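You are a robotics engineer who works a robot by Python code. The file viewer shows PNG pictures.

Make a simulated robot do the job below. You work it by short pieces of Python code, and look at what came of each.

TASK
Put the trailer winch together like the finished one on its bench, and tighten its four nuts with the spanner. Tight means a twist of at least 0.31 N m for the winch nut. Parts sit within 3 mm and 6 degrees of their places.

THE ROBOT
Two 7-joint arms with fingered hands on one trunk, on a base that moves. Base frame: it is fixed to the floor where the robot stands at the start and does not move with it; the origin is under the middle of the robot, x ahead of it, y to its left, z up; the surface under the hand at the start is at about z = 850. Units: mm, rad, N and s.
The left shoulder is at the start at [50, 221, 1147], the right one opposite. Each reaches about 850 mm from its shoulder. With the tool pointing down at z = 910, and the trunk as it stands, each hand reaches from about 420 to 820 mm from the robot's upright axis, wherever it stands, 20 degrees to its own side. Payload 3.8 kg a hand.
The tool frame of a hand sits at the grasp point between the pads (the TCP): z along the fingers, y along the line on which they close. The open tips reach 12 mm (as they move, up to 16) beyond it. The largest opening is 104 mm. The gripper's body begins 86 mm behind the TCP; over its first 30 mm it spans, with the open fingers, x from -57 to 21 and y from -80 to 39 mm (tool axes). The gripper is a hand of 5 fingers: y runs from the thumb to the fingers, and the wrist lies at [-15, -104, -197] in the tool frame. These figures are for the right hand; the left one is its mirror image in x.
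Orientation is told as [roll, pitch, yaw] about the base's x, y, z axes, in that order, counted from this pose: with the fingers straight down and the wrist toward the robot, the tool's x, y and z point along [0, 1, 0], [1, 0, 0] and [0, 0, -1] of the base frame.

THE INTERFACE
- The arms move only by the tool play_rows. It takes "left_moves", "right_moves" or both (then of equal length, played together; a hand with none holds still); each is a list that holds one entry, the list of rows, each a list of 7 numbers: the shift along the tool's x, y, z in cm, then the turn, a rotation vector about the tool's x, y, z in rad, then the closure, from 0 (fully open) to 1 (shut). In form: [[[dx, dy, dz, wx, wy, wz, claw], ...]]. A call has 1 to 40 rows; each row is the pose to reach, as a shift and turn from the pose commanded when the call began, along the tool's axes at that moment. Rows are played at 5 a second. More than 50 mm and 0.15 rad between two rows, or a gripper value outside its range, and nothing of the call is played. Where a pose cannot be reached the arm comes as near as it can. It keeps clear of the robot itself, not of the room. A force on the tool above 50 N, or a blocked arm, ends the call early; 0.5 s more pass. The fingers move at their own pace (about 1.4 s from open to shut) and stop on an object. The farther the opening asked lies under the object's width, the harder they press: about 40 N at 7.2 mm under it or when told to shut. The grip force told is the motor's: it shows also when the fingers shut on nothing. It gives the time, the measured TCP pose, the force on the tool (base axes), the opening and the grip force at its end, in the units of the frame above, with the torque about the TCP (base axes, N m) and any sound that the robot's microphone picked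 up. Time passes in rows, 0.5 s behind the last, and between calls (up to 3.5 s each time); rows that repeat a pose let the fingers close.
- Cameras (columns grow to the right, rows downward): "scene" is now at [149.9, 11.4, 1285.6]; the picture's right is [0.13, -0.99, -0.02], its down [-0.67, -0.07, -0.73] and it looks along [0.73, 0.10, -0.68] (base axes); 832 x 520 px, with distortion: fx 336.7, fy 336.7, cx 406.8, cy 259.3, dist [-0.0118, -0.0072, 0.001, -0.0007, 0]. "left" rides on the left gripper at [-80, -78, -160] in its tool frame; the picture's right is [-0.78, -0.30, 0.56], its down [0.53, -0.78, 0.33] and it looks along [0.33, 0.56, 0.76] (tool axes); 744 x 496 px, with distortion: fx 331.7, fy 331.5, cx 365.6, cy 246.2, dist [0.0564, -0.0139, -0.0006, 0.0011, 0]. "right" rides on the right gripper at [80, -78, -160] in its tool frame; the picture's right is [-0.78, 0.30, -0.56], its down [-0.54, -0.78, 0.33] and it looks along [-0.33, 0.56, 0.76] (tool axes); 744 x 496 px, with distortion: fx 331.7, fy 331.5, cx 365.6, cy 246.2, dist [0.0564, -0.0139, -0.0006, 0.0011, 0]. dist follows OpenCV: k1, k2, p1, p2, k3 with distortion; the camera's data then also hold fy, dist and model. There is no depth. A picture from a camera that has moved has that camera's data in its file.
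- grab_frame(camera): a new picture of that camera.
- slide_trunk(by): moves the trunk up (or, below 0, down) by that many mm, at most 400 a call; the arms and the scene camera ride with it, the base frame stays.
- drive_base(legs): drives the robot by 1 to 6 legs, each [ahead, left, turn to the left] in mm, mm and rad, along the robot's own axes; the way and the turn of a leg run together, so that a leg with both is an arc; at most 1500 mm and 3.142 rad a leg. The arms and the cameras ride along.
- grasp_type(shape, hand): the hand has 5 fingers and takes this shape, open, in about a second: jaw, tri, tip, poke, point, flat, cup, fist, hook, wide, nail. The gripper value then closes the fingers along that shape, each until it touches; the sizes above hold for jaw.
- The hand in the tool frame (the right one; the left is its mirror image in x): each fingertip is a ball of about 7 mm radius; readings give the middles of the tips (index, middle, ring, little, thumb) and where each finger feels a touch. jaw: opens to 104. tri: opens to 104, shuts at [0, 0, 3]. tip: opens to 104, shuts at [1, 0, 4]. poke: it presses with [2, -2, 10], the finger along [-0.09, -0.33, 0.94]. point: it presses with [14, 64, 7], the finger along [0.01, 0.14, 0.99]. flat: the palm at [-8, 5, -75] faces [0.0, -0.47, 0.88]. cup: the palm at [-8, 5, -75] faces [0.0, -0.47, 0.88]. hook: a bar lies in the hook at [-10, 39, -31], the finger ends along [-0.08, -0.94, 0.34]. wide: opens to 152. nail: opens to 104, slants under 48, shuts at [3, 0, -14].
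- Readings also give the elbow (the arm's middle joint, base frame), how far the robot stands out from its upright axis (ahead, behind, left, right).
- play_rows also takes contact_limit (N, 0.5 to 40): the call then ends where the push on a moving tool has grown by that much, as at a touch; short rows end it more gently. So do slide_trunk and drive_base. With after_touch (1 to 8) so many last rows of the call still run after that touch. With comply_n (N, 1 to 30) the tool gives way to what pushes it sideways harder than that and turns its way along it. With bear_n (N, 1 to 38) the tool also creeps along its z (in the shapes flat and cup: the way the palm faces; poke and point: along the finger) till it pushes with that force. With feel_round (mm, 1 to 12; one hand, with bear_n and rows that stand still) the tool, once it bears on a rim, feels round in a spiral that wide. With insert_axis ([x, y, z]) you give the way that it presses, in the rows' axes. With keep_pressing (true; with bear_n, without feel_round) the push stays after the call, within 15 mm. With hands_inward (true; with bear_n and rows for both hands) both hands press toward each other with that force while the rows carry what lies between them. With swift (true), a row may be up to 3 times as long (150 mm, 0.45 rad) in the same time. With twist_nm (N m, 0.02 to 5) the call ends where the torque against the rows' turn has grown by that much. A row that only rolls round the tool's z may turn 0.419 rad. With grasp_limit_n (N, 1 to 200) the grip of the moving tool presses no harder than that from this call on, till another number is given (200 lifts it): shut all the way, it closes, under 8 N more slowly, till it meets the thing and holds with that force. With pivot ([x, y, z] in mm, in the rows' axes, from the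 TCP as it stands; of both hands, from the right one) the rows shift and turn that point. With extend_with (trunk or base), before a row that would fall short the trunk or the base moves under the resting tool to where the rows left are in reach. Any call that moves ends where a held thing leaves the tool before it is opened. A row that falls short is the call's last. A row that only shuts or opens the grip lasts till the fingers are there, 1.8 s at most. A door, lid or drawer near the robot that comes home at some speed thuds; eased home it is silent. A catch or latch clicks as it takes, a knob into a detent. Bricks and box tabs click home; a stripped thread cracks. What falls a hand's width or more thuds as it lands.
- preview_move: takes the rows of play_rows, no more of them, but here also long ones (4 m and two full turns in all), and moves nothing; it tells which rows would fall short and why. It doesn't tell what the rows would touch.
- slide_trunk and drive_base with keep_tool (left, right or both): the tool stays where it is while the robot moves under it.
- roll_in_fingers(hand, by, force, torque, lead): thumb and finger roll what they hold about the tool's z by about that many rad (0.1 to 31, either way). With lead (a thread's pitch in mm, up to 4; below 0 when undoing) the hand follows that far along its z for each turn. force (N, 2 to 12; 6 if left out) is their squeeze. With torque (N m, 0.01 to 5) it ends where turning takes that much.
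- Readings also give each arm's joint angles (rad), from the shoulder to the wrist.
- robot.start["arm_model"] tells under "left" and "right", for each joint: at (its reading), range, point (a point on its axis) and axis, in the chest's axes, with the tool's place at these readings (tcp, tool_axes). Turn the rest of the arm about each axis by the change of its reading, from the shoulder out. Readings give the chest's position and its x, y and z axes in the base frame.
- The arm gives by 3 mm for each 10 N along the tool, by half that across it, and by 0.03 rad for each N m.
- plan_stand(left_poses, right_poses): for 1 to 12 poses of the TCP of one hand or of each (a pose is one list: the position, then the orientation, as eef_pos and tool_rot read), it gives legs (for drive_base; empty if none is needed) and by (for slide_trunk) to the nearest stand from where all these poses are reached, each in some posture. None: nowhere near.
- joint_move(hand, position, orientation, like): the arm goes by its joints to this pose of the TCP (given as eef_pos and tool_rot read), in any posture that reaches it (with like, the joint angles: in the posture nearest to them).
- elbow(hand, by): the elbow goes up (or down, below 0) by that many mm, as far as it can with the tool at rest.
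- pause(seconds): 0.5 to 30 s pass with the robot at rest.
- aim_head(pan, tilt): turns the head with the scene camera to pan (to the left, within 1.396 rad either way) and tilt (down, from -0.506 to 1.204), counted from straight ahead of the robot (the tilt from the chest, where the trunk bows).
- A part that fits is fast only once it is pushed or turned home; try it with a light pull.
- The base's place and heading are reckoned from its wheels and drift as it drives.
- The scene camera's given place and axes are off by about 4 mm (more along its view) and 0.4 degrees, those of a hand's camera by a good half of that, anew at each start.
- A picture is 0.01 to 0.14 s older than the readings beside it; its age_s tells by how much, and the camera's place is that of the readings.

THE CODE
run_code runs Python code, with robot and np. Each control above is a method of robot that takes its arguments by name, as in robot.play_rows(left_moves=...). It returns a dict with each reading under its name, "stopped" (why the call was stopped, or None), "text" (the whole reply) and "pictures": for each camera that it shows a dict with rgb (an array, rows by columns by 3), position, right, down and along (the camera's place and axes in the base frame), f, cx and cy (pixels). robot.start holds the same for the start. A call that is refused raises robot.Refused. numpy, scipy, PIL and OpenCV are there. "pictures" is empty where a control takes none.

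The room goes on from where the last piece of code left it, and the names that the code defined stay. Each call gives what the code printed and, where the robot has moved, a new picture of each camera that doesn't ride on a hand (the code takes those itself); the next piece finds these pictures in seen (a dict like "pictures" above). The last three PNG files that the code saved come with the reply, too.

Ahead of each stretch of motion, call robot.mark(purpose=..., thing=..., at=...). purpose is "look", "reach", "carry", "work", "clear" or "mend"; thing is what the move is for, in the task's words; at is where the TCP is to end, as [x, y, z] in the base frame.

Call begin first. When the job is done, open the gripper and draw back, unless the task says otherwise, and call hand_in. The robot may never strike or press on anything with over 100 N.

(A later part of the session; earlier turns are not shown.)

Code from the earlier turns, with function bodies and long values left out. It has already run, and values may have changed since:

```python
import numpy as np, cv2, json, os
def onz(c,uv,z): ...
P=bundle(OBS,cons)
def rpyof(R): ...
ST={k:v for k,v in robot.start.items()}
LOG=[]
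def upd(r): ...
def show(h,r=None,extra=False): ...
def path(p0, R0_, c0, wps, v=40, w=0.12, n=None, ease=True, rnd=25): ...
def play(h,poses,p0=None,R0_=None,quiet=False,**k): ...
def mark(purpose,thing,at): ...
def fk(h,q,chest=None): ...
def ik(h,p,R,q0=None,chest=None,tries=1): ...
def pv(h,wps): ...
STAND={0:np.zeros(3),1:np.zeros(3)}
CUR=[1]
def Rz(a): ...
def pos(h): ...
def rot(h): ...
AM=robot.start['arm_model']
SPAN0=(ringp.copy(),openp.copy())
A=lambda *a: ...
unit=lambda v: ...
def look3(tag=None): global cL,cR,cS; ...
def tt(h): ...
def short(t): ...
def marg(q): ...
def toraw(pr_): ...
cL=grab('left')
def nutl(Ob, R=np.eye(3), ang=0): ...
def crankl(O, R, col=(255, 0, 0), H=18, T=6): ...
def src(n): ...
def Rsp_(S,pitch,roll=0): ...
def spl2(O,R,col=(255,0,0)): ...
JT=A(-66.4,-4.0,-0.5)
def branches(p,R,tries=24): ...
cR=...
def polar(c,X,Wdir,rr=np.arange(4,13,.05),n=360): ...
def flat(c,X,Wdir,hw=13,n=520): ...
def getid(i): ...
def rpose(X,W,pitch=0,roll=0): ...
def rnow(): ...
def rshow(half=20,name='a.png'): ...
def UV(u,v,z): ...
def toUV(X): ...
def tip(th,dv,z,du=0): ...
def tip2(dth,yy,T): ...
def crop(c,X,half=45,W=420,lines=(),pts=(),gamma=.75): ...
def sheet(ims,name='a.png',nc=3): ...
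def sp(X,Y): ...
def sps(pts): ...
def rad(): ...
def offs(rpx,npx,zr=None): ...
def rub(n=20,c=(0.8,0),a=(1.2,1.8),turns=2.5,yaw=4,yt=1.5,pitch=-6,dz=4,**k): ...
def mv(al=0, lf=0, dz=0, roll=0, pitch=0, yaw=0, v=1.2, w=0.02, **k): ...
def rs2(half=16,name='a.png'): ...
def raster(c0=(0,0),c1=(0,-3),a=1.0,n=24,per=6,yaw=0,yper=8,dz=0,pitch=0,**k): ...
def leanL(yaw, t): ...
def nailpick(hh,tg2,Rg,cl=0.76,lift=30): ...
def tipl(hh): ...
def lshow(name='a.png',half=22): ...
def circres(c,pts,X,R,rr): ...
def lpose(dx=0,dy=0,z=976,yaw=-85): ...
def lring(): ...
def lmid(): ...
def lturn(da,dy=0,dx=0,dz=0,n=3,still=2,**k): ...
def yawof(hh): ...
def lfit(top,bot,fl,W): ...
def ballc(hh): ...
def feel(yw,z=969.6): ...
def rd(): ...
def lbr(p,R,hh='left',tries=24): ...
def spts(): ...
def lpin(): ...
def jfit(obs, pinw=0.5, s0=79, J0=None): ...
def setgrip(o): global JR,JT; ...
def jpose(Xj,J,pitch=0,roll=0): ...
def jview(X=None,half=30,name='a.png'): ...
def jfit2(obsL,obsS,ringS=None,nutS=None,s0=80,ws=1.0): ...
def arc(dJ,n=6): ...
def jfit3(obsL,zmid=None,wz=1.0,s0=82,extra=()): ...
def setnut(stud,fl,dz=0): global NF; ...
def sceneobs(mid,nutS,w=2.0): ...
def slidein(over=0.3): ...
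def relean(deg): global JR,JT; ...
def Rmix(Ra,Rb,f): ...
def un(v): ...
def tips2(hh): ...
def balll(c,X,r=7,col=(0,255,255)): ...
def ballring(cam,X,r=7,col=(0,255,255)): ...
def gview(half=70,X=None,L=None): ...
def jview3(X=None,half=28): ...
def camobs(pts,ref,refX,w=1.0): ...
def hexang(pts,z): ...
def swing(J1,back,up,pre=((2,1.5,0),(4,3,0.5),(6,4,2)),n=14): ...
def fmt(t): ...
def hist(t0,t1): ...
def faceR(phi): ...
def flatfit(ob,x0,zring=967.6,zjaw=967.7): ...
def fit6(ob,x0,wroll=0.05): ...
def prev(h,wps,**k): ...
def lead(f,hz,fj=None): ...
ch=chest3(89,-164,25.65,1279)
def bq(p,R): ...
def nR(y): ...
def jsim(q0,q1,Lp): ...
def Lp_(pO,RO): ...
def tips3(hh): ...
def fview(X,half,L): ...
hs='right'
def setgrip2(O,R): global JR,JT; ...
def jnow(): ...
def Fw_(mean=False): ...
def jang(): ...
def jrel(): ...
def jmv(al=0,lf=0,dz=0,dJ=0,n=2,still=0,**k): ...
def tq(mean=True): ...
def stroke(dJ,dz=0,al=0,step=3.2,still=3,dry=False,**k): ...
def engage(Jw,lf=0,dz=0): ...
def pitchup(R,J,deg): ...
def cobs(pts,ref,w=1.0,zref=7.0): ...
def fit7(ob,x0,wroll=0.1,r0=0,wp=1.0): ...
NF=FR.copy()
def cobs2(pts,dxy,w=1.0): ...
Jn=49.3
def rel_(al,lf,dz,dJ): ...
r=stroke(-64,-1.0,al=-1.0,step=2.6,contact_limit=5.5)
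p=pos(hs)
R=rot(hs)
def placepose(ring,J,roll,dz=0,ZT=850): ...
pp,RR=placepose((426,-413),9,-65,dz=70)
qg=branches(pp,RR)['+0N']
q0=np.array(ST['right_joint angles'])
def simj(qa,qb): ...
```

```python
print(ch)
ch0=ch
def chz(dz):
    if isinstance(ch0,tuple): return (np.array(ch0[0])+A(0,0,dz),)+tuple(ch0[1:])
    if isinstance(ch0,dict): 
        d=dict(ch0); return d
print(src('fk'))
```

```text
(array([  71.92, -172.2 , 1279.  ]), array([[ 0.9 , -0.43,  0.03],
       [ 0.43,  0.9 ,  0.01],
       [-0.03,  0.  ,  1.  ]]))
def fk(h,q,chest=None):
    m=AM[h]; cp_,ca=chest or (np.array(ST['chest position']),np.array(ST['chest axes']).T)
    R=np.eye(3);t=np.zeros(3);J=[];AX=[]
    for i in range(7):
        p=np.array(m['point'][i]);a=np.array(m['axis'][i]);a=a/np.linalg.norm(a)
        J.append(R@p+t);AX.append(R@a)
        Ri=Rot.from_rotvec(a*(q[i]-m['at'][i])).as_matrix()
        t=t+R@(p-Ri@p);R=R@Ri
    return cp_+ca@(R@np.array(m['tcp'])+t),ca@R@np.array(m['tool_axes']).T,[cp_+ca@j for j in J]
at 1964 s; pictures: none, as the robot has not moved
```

```python
ch=(ch0[0]+A(0,0,90),ch0[1])
pp,RR=placepose((426,-413),9,-65,dz=60)
br=branches(pp,RR,40); print({k:(np.round(q,2).tolist(),round(marg(q).min(),2)) for k,q in br.items()})
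qg=br['+0N']
for Jm,Xm,ro in [(-45,(525,-10,1075),0),(5,(570,-170,1065),-5),(15,(570,-230,1050),-20)]:
    pm,Rm=jpose(A(*Xm),Jm,0,ro)
    e,qm=ik('right',pm,Rm,q0=q0,chest=ch); print(Jm,e.round(1),qm.round(2))
    simj(qm,qg)
ch=ch0
```

```text
{'+0N': ([0.71, 1.59, -1.51, 2.24, -2.3, 1.26, -0.41], np.float64(0.28)), '-pP': ([1.18, 1.6, -1.98, 2.24, 0.83, -1.27, 2.72], np.float64(0.28)), '+pP': ([1.78, -0.34, 2.57, 2.24, 2.28, 0.41, 2.78], np.float64(0.0)), '+nP': ([-0.28, -0.27, 0.53, 2.24, 2.74, 1.71, -1.99], np.float64(0.12)), '-pN': ([-0.35, -0.14, 0.47, 2.24, -0.3, -1.76, 1.27], np.float64(0.25)), '-0N': ([1.78, -0.34, 2.57, 2.24, -0.87, -0.41, -0.36], np.float64(0.0))}
-45 0.0 [ 1.11  0.45 -1.69  2.12  0.25 -1.36 -1.74]
0.0 tcp [ 436.   70. 1074.] jaw [ 525.  -10. 1075.] cam [ 398.  -93. 1175.] wr [ 305.  -55. 1205.] z [ 0.65  0.74 -0.14]
0.1 tcp [ 460.   84. 1104.] jaw [ 552.   10. 1085.] cam [ 426. -102. 1155.] wr [ 331.  -77. 1191.] z [0.63 0.77 0.09]
0.2 tcp [ 468.   85. 1134.] jaw [ 568.   27. 1104.] cam [ 453. -109. 1142.] wr [ 355. -102. 1178.] z [0.54 0.8  0.28]
0.3 tcp [ 458.   76. 1151.] jaw [ 568.   38. 1122.] cam [ 475. -118. 1135.] wr [ 376. -131. 1166.] z [0.39 0.83 0.41]
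0.4 tcp [ 436.   57. 1149.] jaw [ 552.   41. 1126.] cam [ 491. -129. 1131.] wr [ 393. -162. 1155.] z [0.2  0.87 0.45]
0.5 tcp [ 408.   27. 1122.] jaw [ 527.   32. 1107.] cam [ 499. -146. 1125.] wr [ 408. -195. 1146.] z [-0.01  0.93  0.37]
0.6 tcp [ 386.  -20. 1073.] jaw [ 503.    3. 1062.] cam [ 503. -171. 1113.] wr [ 420. -230. 1140.] z [-0.19  0.97  0.18]
0.7 tcp [ 378.  -88. 1012.] jaw [ 492.  -54. 1001.] cam [ 507. -206. 1098.] wr [ 429. -266. 1136.] z [-0.3   0.95 -0.1 ]
0.8 tcp [ 389. -180.  955.] jaw [ 502. -143.  942.] cam [ 514. -253. 1086.] wr [ 435. -303. 1136.] z [-0.33  0.84 -0.44]
0.9 tcp [ 419. -292.  921.] jaw [ 534. -261.  909.] cam [ 524. -310. 1084.] wr [ 439. -339. 1138.] z [-0.25  0.61 -0.75]
1.0 tcp [ 460. -414.  926.] jaw [ 577. -392.  925.] cam [ 535. -370. 1100.] wr [ 440. -374. 1144.] z [-0.07  0.28 -0.96]
5 77.8 [ 1.83  1.42 -2.57  2.42  0.76 -0.39 -3.  ]
0.0 tcp [ 432. -138. 1037.] jaw [ 551. -138. 1048.] cam [ 502. -274. 1159.] wr [ 405. -305. 1184.] z [ 0.01  0.97 -0.24]
0.1 tcp [ 444. -118. 1067.] jaw [ 562. -121. 1083.] cam [ 507. -274. 1164.] wr [ 408. -307. 1179.] z [ 0.03  1.   -0.06]
0.2 tcp [ 436. -105. 1092.] jaw [ 554. -105. 1109.] cam [ 508. -271. 1165.] wr [ 411. -311. 1174.] z [-0.02  1.    0.09]
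0.3 tcp [ 414. -102. 1105.] jaw [ 532.  -90. 1119.] cam [ 505. -265. 1162.] wr [ 414. -316. 1169.] z [-0.13  0.97  0.18]
0.4 tcp [ 384. -111. 1101.] jaw [ 500.  -82. 1110.] cam [ 500. -258. 1154.] wr [ 417. -322. 1164.] z [-0.26  0.95  0.19]
0.5 tcp [ 356. -132. 1078.] jaw [ 466.  -86. 1080.] cam [ 493. -255. 1140.] wr [ 421. -329. 1160.] z [-0.39  0.92  0.11]
0.6 tcp [ 337. -166. 1041.] jaw [ 442. -110. 1031.] cam [ 488. -261. 1121.] wr [ 424. -337. 1156.] z [-0.49  0.87 -0.05]
0.7 tcp [ 336. -215.  996.] jaw [ 438. -156.  974.] cam [ 489. -277. 1100.] wr [ 428. -346. 1152.] z [-0.53  0.8  -0.28]
0.8 tcp [ 357. -276.  954.] jaw [ 461. -225.  926.] cam [ 498. -304. 1085.] wr [ 432. -355. 1149.] z [-0.49  0.68 -0.55]
0.9 tcp [ 400. -345.  927.] jaw [ 511. -308.  904.] cam [ 516. -337. 1084.] wr [ 436. -364. 1146.] z [-0.34  0.5  -0.8 ]
1.0 tcp [ 460. -414.  926.] jaw [ 577. -392.  925.] cam [ 535. -370. 1100.] wr [ 440. -374. 1144.] z [-0.07  0.28 -0.96]
15 0.0 [-0.34  2.23 -0.43  2.29 -0.62  0.38 -1.6 ]
0.0 tcp [ 456. -267. 1052.] jaw [ 570. -230. 1050.] cam [ 567. -340. 1195.] wr [ 484. -389. 1236.] z [-0.29  0.83 -0.47]
0.1 tcp [ 448. -292. 1045.] jaw [ 563. -257. 1038.] cam [ 564. -360. 1187.] wr [ 482. -406. 1234.] z [-0.3   0.82 -0.5 ]
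0.2 tcp [ 439. -316. 1035.] jaw [ 553. -282. 1021.] cam [ 558. -377. 1176.] wr [ 478. -420. 1228.] z [-0.3   0.79 -0.53]
0.3 tcp [ 429. -337. 1021.] jaw [ 543. -305. 1002.] cam [ 552. -390. 1163.] wr [ 473. -429. 1220.] z [-0.32  0.76 -0.57]
0.4 tcp [ 420. -356. 1006.] jaw [ 533. -327.  982.] cam [ 546. -399. 1148.] wr [ 467. -433. 1210.] z [-0.32  0.71 -0.62]
0.5 tcp [ 413. -373.  989.] jaw [ 526. -345.  962.] cam [ 540. -404. 1134.] wr [ 462. -432. 1198.] z [-0.33  0.66 -0.68]
0.6 tcp [ 410. -387.  971.] jaw [ 524. -362.  944.] cam [ 536. -405. 1120.] wr [ 457. -428. 1186.] z [-0.32  0.6  -0.74]
0.7 tcp [ 413. -399.  955.] jaw [ 528. -375.  929.] cam [ 533. -401. 1109.] wr [ 452. -419. 1174.] z [-0.3   0.52 -0.8 ]
0.8 tcp [ 422. -408.  941.] jaw [ 538. -385.  920.] cam [ 532. -394. 1101.] wr [ 448. -406. 1163.] z [-0.25  0.44 -0.86]
0.9 tcp [ 437. -413.  931.] jaw [ 555. -391.  918.] cam [ 533. -384. 1098.] wr [ 444. -391. 1153.] z [-0.18  0.36 -0.92]
1.0 tcp [ 460. -414.  926.] jaw [ 577. -392.  925.] cam [ 535. -370. 1100.] wr [ 440. -374. 1144.] z [-0.07  0.28 -0.96]
at 1964 s; pictures: none, as the robot has not moved
```

```python
p=pos(hs); R=rot(hs); J0=jang()
rows=[rel_(0.3,0,0,1.5),rel_(0.3,0,0.3,3.5),rel_(-0.5,0,0.6,5),rel_(-3,0.3,1,5.5),rel_(-8,0.5,2,5.5),rel_(-14,0.5,4,5.5),rel_(-20,0.5,8,6),rel_(-25,0,14,7.5),rel_(-28,0,20,9),rel_(-29,0,23,10)]
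t=short(pv(hs,[(a,b) for a,b,c in rows])); print(t)
if t.startswith('every'):
    mark('clear','winch nut',rows[-1][0])
    r=play(hs,rows+[rows[-1]]*2,quiet=True,contact_limit=7); print(r['stopped'],jrel(),tt(hs),tq())
    look3(); jview3(half=40)
```

```text
every row is in reach
None J -50.2 jaw-nut(al,lf,up) [-30.4  -0.3  19.5] F(al,lf,up) [ 0.1 -0.2 -0.9] [8.6, 1.3, 4.0] [-9.6, -0.7, 3.2] [0.8, -4.3, 2.9] tq rxF 0.062 +T 0.042
at 1967 s; pictures: scene, a.png
```

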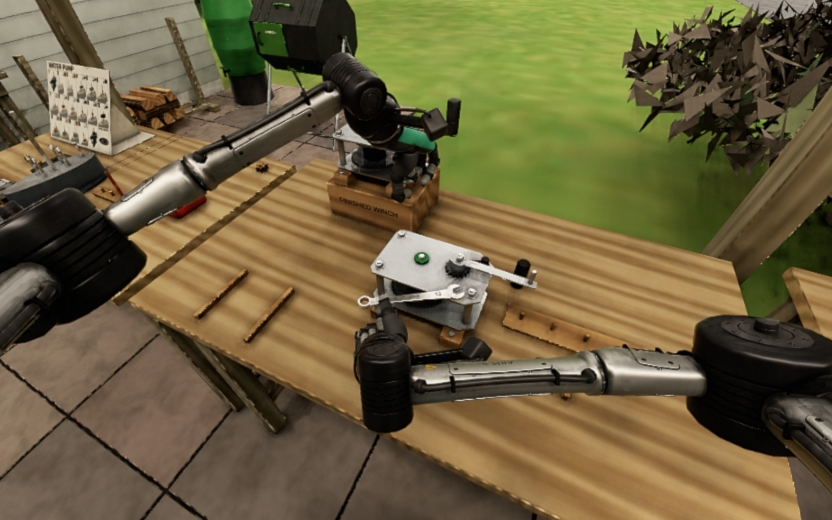

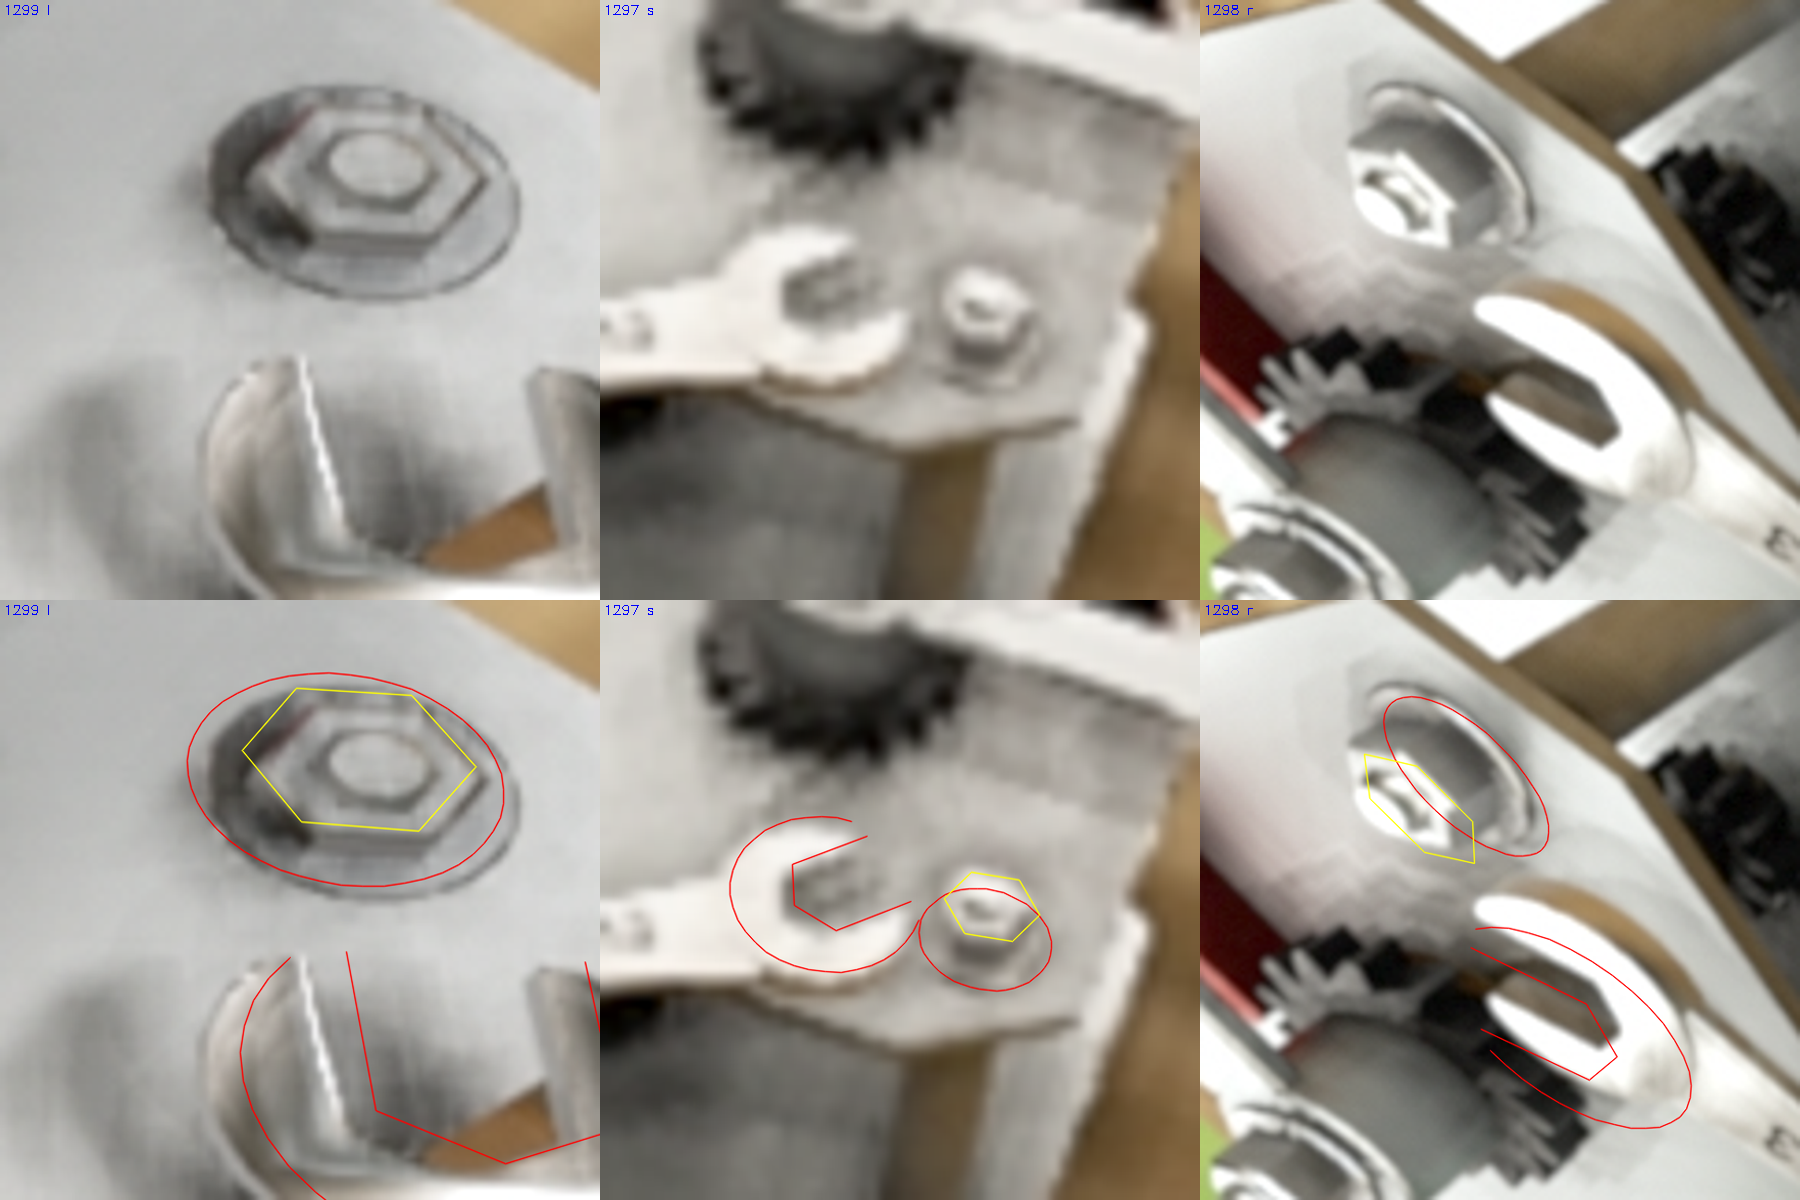

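```python
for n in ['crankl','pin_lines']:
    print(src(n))
print([k for k in P.keys()])
print({k:np.round(v,1) for k,v in P.items() if 'grip' in k.lower() or 'pin' in k.lower() or 'crank' in k.lower()})
X=A(650,-70,960)
sheet([crop(cS,X,110,900),crop(cR,A(600,-60,990),90,900),crop(cL,A(600,0,990),120,900)],'a.png',2)
```

```text
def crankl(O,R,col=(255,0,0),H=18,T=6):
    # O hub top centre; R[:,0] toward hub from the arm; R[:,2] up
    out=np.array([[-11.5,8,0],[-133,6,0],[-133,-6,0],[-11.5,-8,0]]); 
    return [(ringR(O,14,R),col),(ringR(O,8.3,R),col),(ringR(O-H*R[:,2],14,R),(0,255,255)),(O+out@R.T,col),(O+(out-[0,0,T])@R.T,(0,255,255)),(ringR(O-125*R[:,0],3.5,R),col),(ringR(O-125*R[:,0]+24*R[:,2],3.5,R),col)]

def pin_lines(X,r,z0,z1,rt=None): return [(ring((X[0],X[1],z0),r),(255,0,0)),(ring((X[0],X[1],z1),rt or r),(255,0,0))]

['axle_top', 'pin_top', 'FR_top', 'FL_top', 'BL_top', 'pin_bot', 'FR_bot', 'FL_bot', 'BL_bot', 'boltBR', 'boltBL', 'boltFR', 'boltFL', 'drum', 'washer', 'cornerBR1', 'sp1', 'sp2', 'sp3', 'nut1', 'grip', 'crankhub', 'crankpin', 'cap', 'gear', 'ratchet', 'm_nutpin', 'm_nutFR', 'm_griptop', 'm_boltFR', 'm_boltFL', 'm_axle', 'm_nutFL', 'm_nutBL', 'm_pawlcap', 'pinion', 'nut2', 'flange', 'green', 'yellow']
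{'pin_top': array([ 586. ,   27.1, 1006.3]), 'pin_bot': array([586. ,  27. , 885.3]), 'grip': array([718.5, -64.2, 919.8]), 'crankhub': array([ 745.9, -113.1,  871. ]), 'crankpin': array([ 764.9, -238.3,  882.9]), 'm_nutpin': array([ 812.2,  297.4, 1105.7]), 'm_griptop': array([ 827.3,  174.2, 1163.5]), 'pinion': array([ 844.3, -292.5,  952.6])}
at 1967 s; pictures: a.png
```

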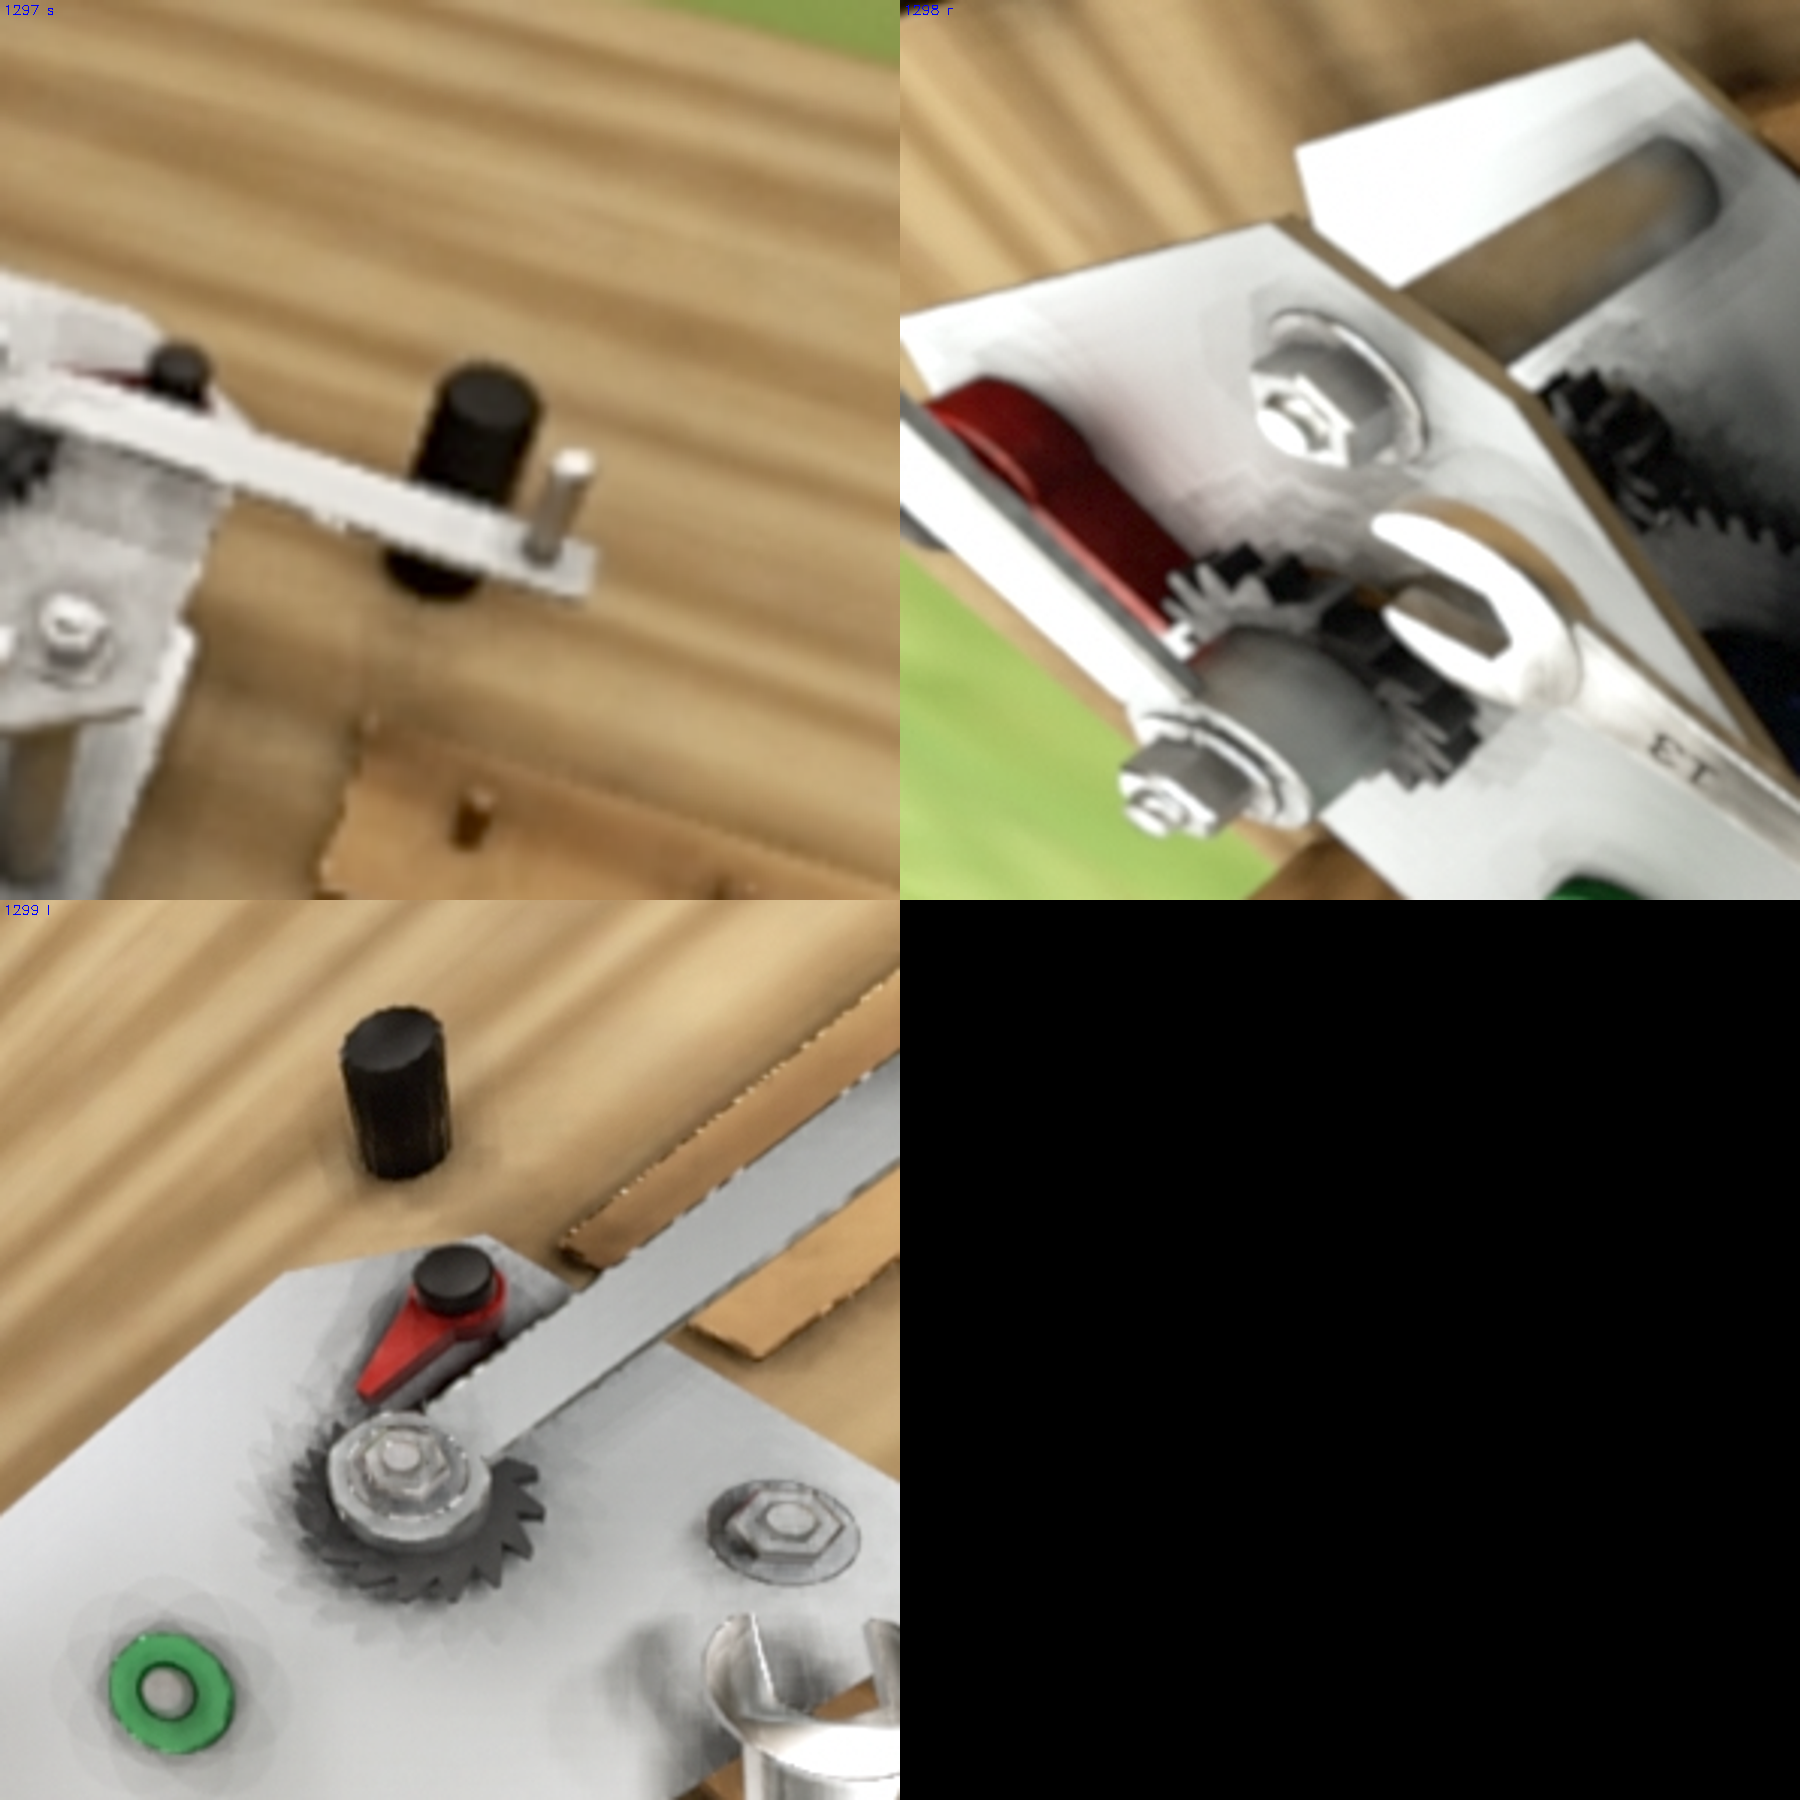

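```python
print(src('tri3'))
print('grip top S',onz(*sp(488,400),920).round(1),'L',onz(*sp(392,1040),920).round(1))
print('pin top',onz(*sp(574,464),1019.6).round(1),'pin base',onz(*sp(541,550),993.5).round(1))
print('post L',onz(*sp(401,1456),1006.3).round(1))
a=onz(*sp(520,1430),993.5); b=onz(*sp(890,1160),993.5); a2=onz(*sp(480,1365),993.5); b2=onz(*sp(890,1060),993.5)
print(np.degrees(np.arctan2(*(b-a)[1::-1])),np.degrees(np.arctan2(*(b2-a2)[1::-1])))
pb=onz(*sp(541,550),993.5); print(np.degrees(np.arctan2(*(pb-P['pin_top'])[1::-1])))
```

```text
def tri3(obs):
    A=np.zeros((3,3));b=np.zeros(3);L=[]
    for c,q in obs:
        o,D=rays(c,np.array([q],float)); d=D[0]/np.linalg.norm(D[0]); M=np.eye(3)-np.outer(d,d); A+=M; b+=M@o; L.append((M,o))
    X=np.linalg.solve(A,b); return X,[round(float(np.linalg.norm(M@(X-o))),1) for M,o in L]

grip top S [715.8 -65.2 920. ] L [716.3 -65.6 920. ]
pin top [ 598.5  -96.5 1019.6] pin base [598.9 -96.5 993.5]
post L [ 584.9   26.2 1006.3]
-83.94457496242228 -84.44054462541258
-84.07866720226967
at 1967 s; pictures: none, as the robot has not moved
```

```python
e1=onz(*sp(2,1518),961.5); e2=onz(*sp(287,1272),961.5); print('edge',np.degrees(np.arctan2(*(e2-e1)[1::-1])))
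ax=onz(*sp(168,1692),977); po=onz(*sp(401,1456),1006.3); fr=onz(*sp(793,1521),974.3)
print('axle',ax.round(1),'post',po.round(1),'FR',fr.round(1),np.degrees(np.arctan2(*(po-ax)[1::-1])))
O=A(586,27.1,993.5)
L=crankl(O,Rz(np.radians(-82.8+180)))+nutl(NF-A(0,0,5.8),ang=Jn+30)[:2]+[(np.array([UV(66,60,961.5),UV(66,-110,961.5)]),(0,255,0)),(np.array([UV(-66,60,961.5),UV(-66,-110,961.5)]),(0,255,0))]
sheet([crop(cS,A(590,-30,993),90,900,L),crop(cL,A(595,-10,990),90,900,L)],'a.png',2)
```

```text
edge -83.09989030457142
axle [574.7  95.4 977. ] post [ 584.9   26.2 1006.3] FR [547.6 -17.7 974.3] -81.64173756544763
at 1967 s; pictures: a.png
```

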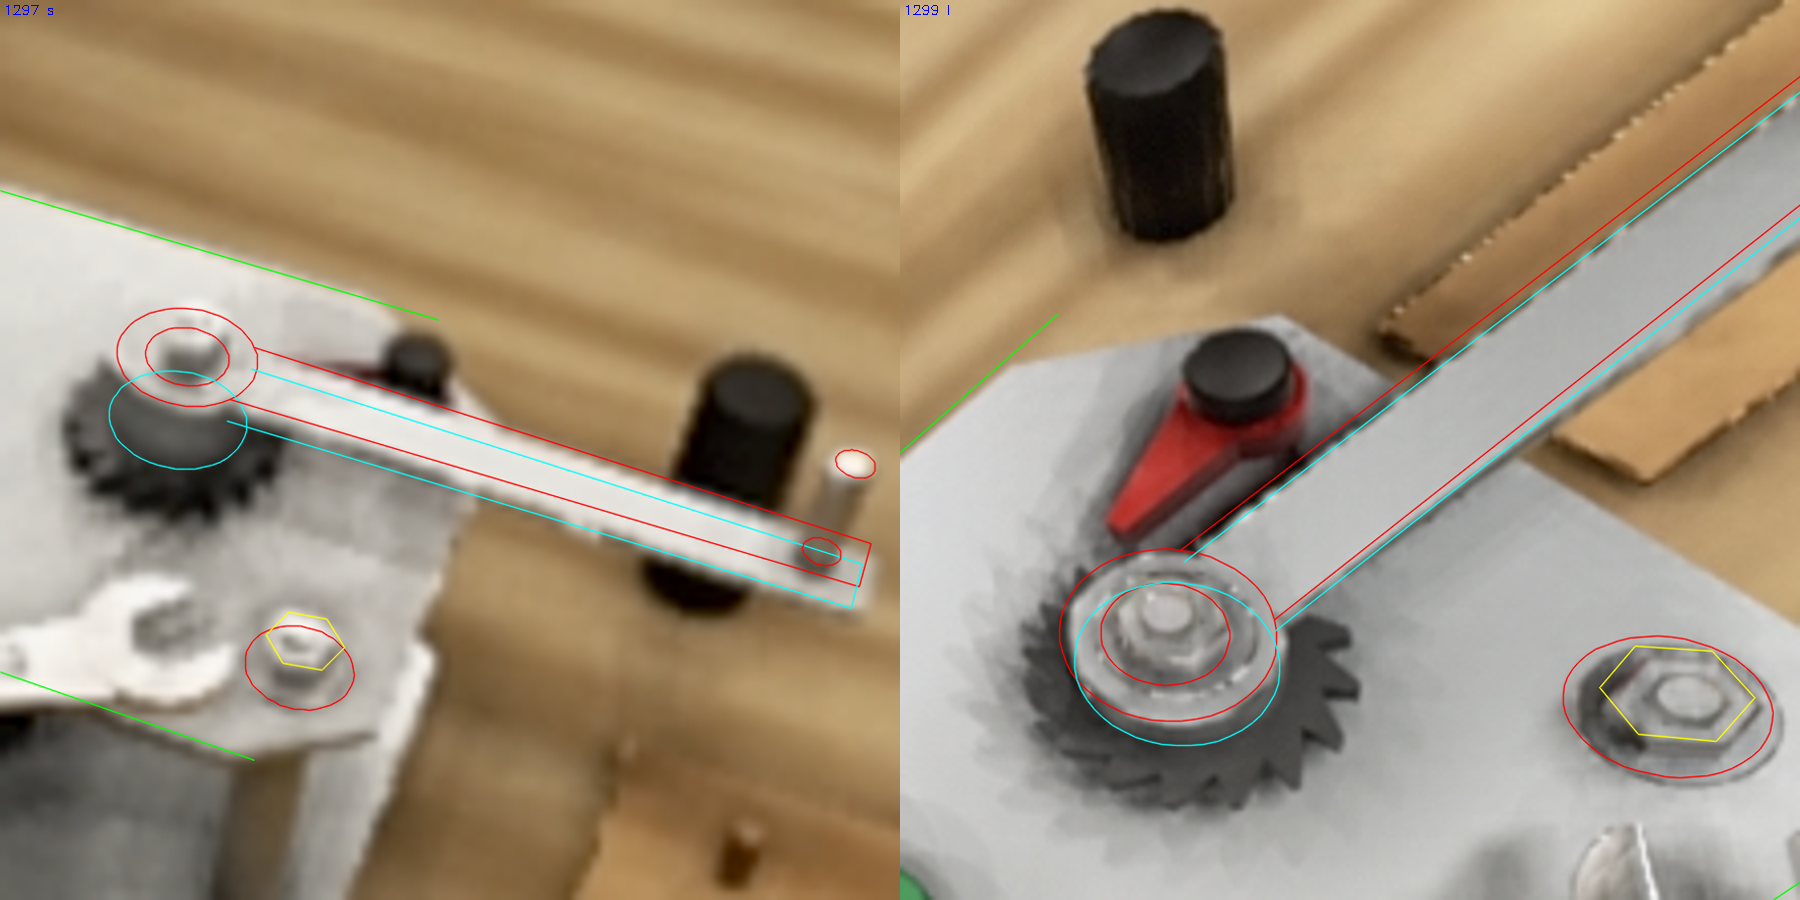

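```python
mark('carry','spanner',placepose((426,-413),9,-65)[0])
r=upd(robot.slide_trunk(by=90)); show('right',r); print(tt(hs))
ch=(ch0[0]+A(0,0,ST['chest position'][2]-1278.0),ch0[1]); print(ST['chest position'],ST['chest axes'],pos('left').round())
q0=np.array(ST['right_joint angles']); print(fk('right',q0,ch)[0].round(1),pos('right').round(1))
pp,RR=placepose((426,-413),9,-65,dz=95)
qg=ik('right',pp,RR,q0=A(0.71,1.5,-1.51,2.24,-2.3,1.26,-0.41),chest=ch); print(qg); qg=qg[1]
simj(q0,qg)
```

```text
right t 1968.7 pos [458.5, 97.0, 1071.6] rot [ 38.   85.  -97.9] F [-0.9, -0.1, -0.4] T [0.0, 0.0, -0.02] w 0.1 g 11.2 stopped None
   | right_touch: [[9.8, 1.1, 3.5], [-8.7, -0.2, 4.5], -, -, [0.0, -4.5, 4.5]]
[9.8, 1.1, 3.5] [-8.7, -0.2, 4.5] [0.0, -4.5, 4.5]
[80.9, -176.5, 1369.0] [[0.8946, 0.4469, -0.0016], [-0.4469, 0.8946, -0.0001], [0.0014, 0.0008, 1.0]] [ 606.  128. 1171.]
[ 445.2   91.  1059. ] [ 444.1   88.  1071.6]
(np.float64(0.004088076596838225), array([ 0.75,  1.68, -1.47,  2.32, -2.24,  1.31, -0.45]))
0.0 tcp [ 445.   91. 1059.] jaw [ 527.    3. 1064.] cam [ 387.  -68. 1155.] wr [ 296.  -22. 1180.] z [ 0.73  0.68 -0.09]
0.1 tcp [ 472.  100. 1089.] jaw [ 559.   19. 1074.] cam [ 422.  -83. 1136.] wr [ 327.  -50. 1168.] z [0.68 0.72 0.13]
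0.2 tcp [ 481.   98. 1120.] jaw [ 579.   34. 1094.] cam [ 454.  -95. 1126.] wr [ 355.  -82. 1158.] z [0.57 0.76 0.31]
0.3 tcp [ 472.   86. 1141.] jaw [ 581.   43. 1115.] cam [ 480. -108. 1124.] wr [ 379. -117. 1150.] z [0.41 0.8  0.43]
0.4 tcp [ 449.   64. 1143.] jaw [ 565.   45. 1124.] cam [ 498. -124. 1125.] wr [ 399. -153. 1145.] z [0.21 0.86 0.46]
0.5 tcp [ 420.   31. 1121.] jaw [ 539.   34. 1110.] cam [ 507. -144. 1125.] wr [ 415. -191. 1143.] z [-0.    0.92  0.38]
0.6 tcp [ 396.  -19. 1078.] jaw [ 514.    4. 1072.] cam [ 511. -171. 1121.] wr [ 427. -230. 1144.] z [-0.19  0.96  0.19]
0.7 tcp [ 387.  -89. 1024.] jaw [ 502.  -54. 1017.] cam [ 514. -207. 1113.] wr [ 435. -268. 1148.] z [-0.3   0.95 -0.1 ]
0.8 tcp [ 397. -181.  975.] jaw [ 510. -143.  965.] cam [ 519. -255. 1108.] wr [ 440. -305. 1155.] z [-0.33  0.84 -0.44]
0.9 tcp [ 424. -293.  948.] jaw [ 539. -261.  939.] cam [ 527. -311. 1113.] wr [ 441. -341. 1166.] z [-0.25  0.61 -0.75]
1.0 tcp [ 460. -414.  961.] jaw [ 577. -392.  960.] cam [ 535. -370. 1135.] wr [ 440. -374. 1179.] z [-0.07  0.28 -0.96]
at 1969 s; pictures: scene
```

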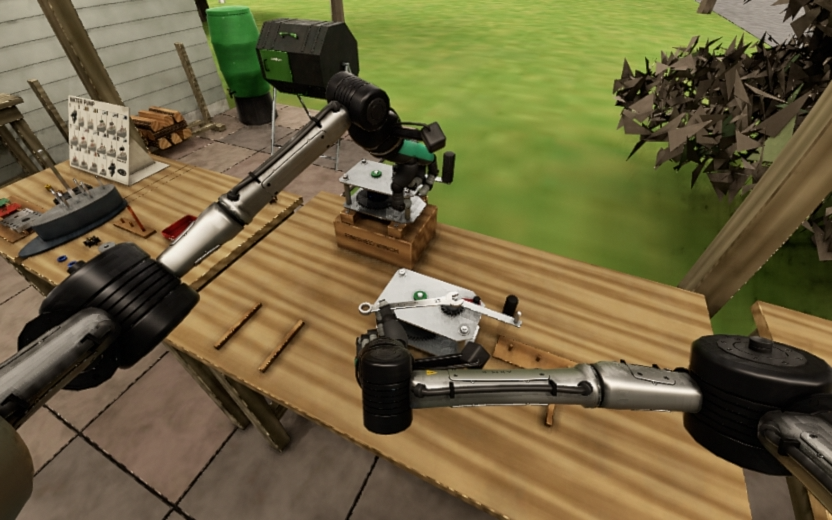

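```python
def chnow():
    s=STAND[CUR[0]]; Z=Rz(s[2]); return (Z@A(*ST['chest position'])+A(s[0],s[1],0),Z@np.array(ST['chest axes']).T)
ch=chnow(); print(fk('right',q0,ch)[0].round(1),pos('right').round(1))
pp,RR=placepose((426,-413),9,-65,dz=90)
e,qg=ik('right',pp,RR,q0=qg,chest=ch); print(e,qg)
zs=[]
for f_ in np.linspace(0,1,21):
    p_,R_,x_=fk('right',q0+(qg-q0)*f_,ch); zs.append((p_+R_@JT).round().tolist())
print(zs[::2])
pr_,Rr_=toraw((pp,RR))
try:
    r=upd(robot.joint_move(hand='right',position=[float(x) for x in pr_],orientation=[float(x) for x in rpyof(Rr_)],like=[float(x) for x in qg]))
    show('right',r); print(ST['right_joint angles'],tt(hs))
except robot.Refused as e_: print('refused',e_)
look3()
Xj,R=jnow(); L=spl2(Xj-R@A(152.8,2.8,-4.3),R)+[(np.array(SPAN0),(0,255,0))]
sheet([crop(cS,pos(hs)+A(40,0,-50),150,900,L),crop(cR,pos(hs)+A(40,0,-40),130,900,L)],'a.png',2)
```

```text
[ 443.4   87.4 1071.1] [ 444.1   88.  1071.6]
0.00265584845174105 [ 0.74  1.63 -1.47  2.28 -2.23  1.33 -0.45]
[[525.0, -0.0, 1077.0], [556.0, 18.0, 1087.0], [574.0, 33.0, 1107.0], [575.0, 44.0, 1127.0], [559.0, 47.0, 1133.0], [532.0, 37.0, 1117.0], [508.0, 7.0, 1076.0], [497.0, -51.0, 1019.0], [508.0, -141.0, 964.0], [538.0, -259.0, 936.0], [577.0, -392.0, 955.0]]
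refused it found no way there; nothing moved
at 1969 s; pictures: scene, a.png
```

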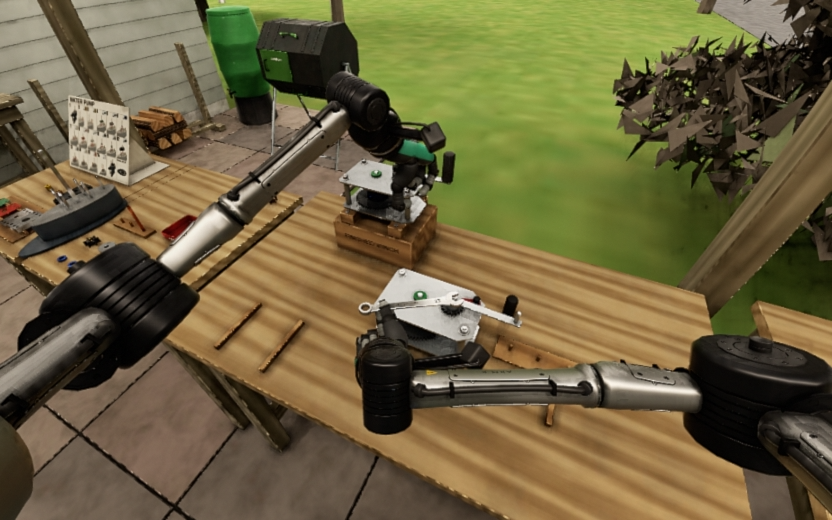

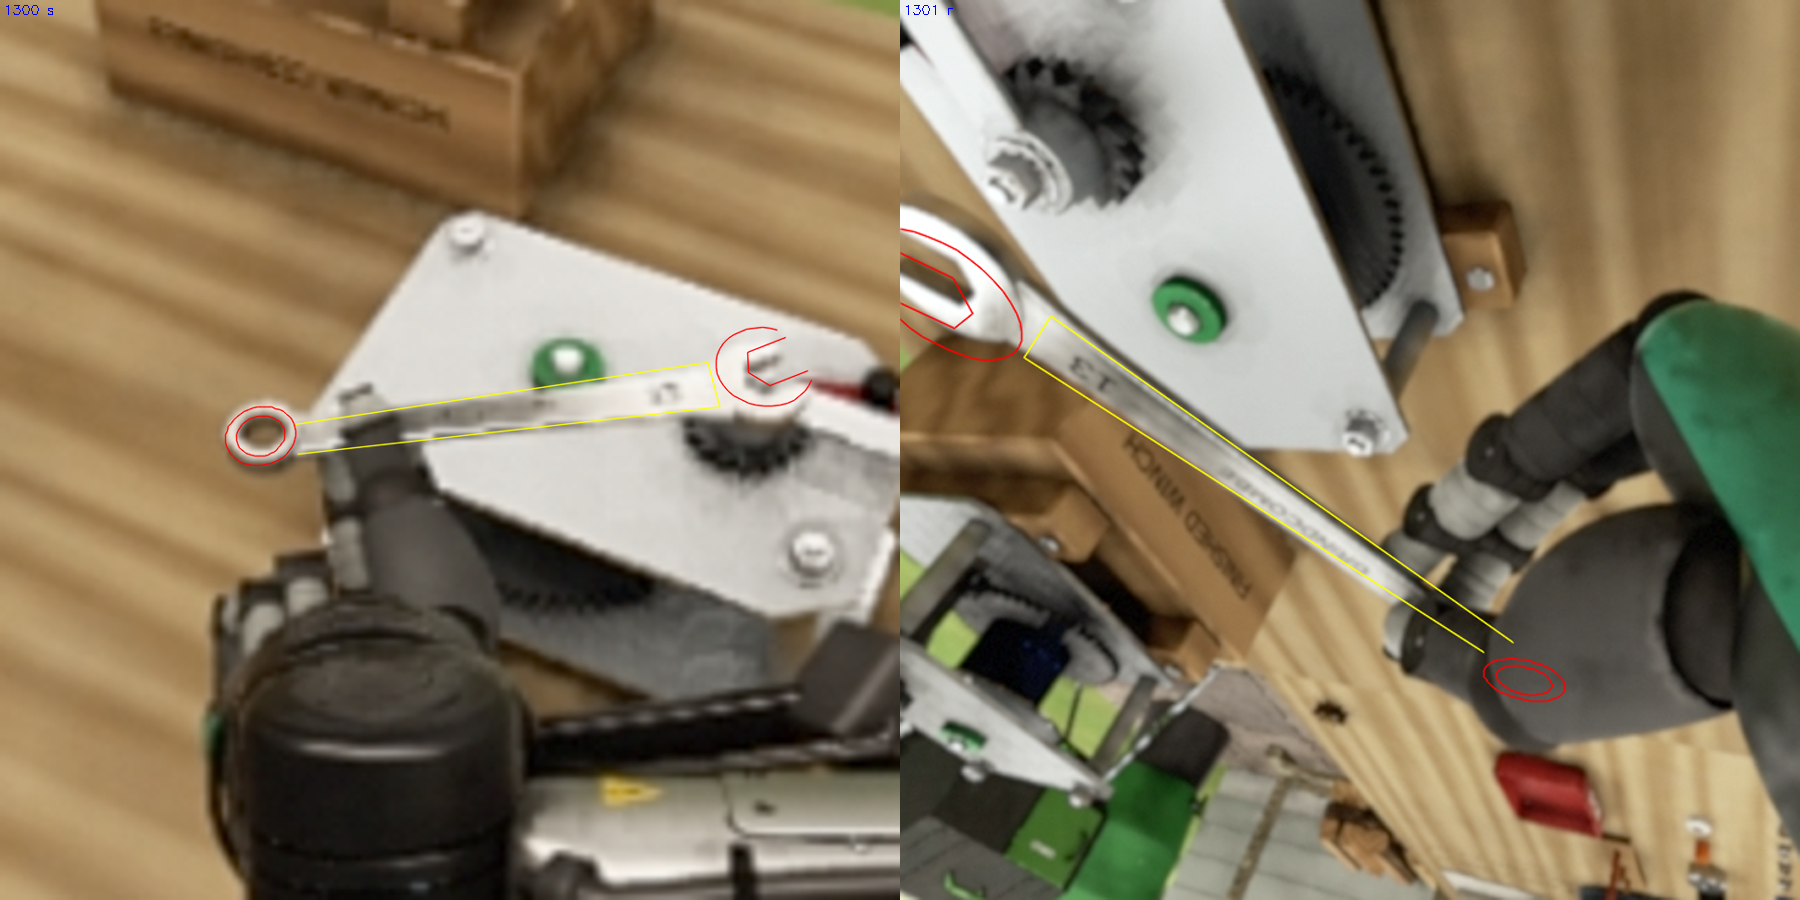

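```python
def trypath(wps,v=30,w=0.07):
    rows=path(pos(hs),rot(hs),1,[(a,b,1) for a,b in wps],v,w)
    t=pv(hs,[(a,b) for a,b,c in rows]); return rows,len(rows),t
pp,RR=placepose((426,-413),9,-65,dz=50)
cands={'direct':[(pp,RR)],
 'yawfirst':[jpose(A(590,-150,1070),0,0,0),jpose(A(590,-280,1040),12,0,-15),(pp,RR)],
 'yawfirst2':[jpose(A(590,-150,1070),-5,0,8),jpose(A(600,-260,1040),15,0,0),jpose(A(590,-330,990),15,0,-30),(pp,RR)],
 'rollfirst':[jpose(A(590,-150,1070),-30,0,-20),jpose(A(590,-280,1020),-10,0,-45),(pp,RR)]}
for k,wp in cands.items():
    rows,n,t=trypath(wp); print(k,n,t[:420]); print()
```

```text
direct 24 right hand would fall short: row 18, 19, 20, 21, 22, 23, 24 (row 18: joint 3, 7 at its end (1 is at the shoulder); short by 13.0 mm and 0.035 rad; another posture of the arm reaches the last pose; with extend_with the robot looks for a place from which the rows are in reach)

yawfirst 33 right hand would fall short: row 12, 13, 14, 15, 16, 17, 18, 19, 20, 21, 22, 23, 24, 25, 26, 27, 28, 29, 30, 31, 32, 33 (row 12: joint 3, 7 at its end (1 is at the shoulder); short by 8.0 mm and 0.035 rad; another posture of the arm reaches the last pose; with extend_with the robot looks for a place from which the rows are in reach)

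yawfirst2 36 right hand would fall short: row 12, 13, 14, 15, 16, 17, 18, 19, 20, 21, 22, 23, 24, 25, 26, 27, 28, 29, 30, 31, 32, 33, 34, 35, 36 (row 12: joint 3, 7 at its end (1 is at the shoulder); short by 12.0 mm and 0.035 rad; another posture of the arm reaches the last pose; with extend_with the robot looks for a place from which the rows are in reach)

rollfirst 25 right hand would fall short: row 16, 17, 18, 19, 20, 21, 22, 23, 24, 25 (row 16: joint 3, 7 at its end (1 is at the shoulder); short by 22.0 mm and 0.07 rad; another posture of the arm reaches the last pose; with extend_with the robot looks for a place from which the rows are in reach)
at 1969 s; pictures: scene
```

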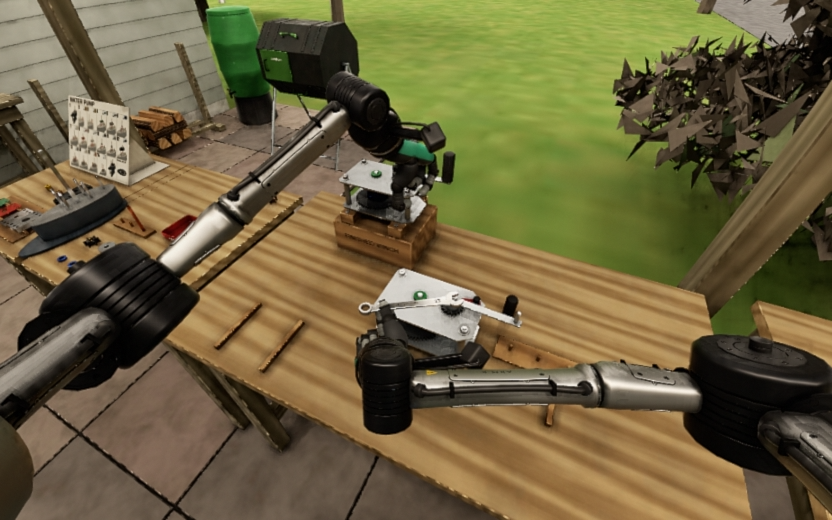

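```python
def dev(qa,qb):
    Pp=np.array([fk('right',qa+(qb-qa)*f_,ch)[0] for f_ in np.linspace(0,1,21)]); d=unit(Pp[-1]-Pp[0]); w_=Pp-Pp[0]
    s_=np.clip(w_@d,0,np.linalg.norm(Pp[-1]-Pp[0])); 
    lin=Pp[0]+np.linspace(0,1,21)[:,None]*(Pp[-1]-Pp[0])
    Jw=np.array([(lambda a:a[0]+a[1]@JT)(fk('right',qa+(qb-qa)*f_,ch)) for f_ in np.linspace(0,1,21)])
    return round(np.linalg.norm(w_-s_[:,None]*d,axis=1).max()),round(np.linalg.norm(Pp-lin,axis=1).max()),round(min(Pp[0,2],Pp[-1,2])-Pp[:,2].min()),round(Jw[:,2].min())
print('now->goal',dev(q0,qg))
for Jm,Xm,ro in [(-30,(590,-120,1060),0),(-20,(590,-150,1050),0),(-25,(600,-200,1040),-10),(-35,(590,-220,1040),-15)]:
    pm,Rm=jpose(A(*Xm),Jm,0,ro); rows,n,t=trypath([(pm,Rm)])
    e,qm=ik('right',pm,Rm,q0=q0,chest=ch); print(Jm,pm.round(),e.round(1),qm.round(2),n,short(t),dev(qm,qg))
for Jm,Xm,ro in [(5,(590,-270,1030),-45),(10,(600,-300,1010),-30),(15,(600,-300,1010),-50)]:
    pm,Rm=jpose(A(*Xm),Jm,0,ro)
    e,qm=ik('right',pm,Rm,q0=qg,chest=ch); print(Jm,pm.round(),e.round(1),qm.round(2),dev(q0,qm))
```

```text
now->goal (84, 228, 11, 936)
-30 [ 483.  -66. 1059.] 0.0 [ 1.14  1.12 -1.79  2.34  0.3  -0.75 -2.1 ] 8 every row is in reach (113, 202, 5, 937)
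-20 [ 475. -115. 1049.] 0.0 [ 1.18  1.35 -1.88  2.35  0.48 -0.45 -2.47] 10 every row is in reach (120, 188, 5, 934)
-25 [ 489. -156. 1040.] 0.0 [ 1.1   1.43 -1.73  2.38  0.76 -0.64 -2.66] 11 every row is in reach (121, 210, 4, 937)
-35 [ 488. -157. 1041.] 0.0 [ 1.1   1.36 -1.69  2.42  0.69 -0.86 -2.39] 11 every row is in reach (125, 228, 3, 941)
5 [ 471. -286. 1034.] 0.0 [ 0.91  1.55 -1.31  2.33 -1.83  1.31 -0.45] (136, 218, 0, 1028)
10 [ 483. -327. 1013.] 0.0 [ 0.89  1.74 -1.46  2.18 -1.56  0.92 -0.99] (115, 174, 0, 1010)
15 [ 486. -336. 1015.] 0.0 [ 0.88  1.61 -1.34  2.26 -1.89  1.3  -0.72] (121, 219, 1, 1010)
at 1969 s; pictures: scene
```

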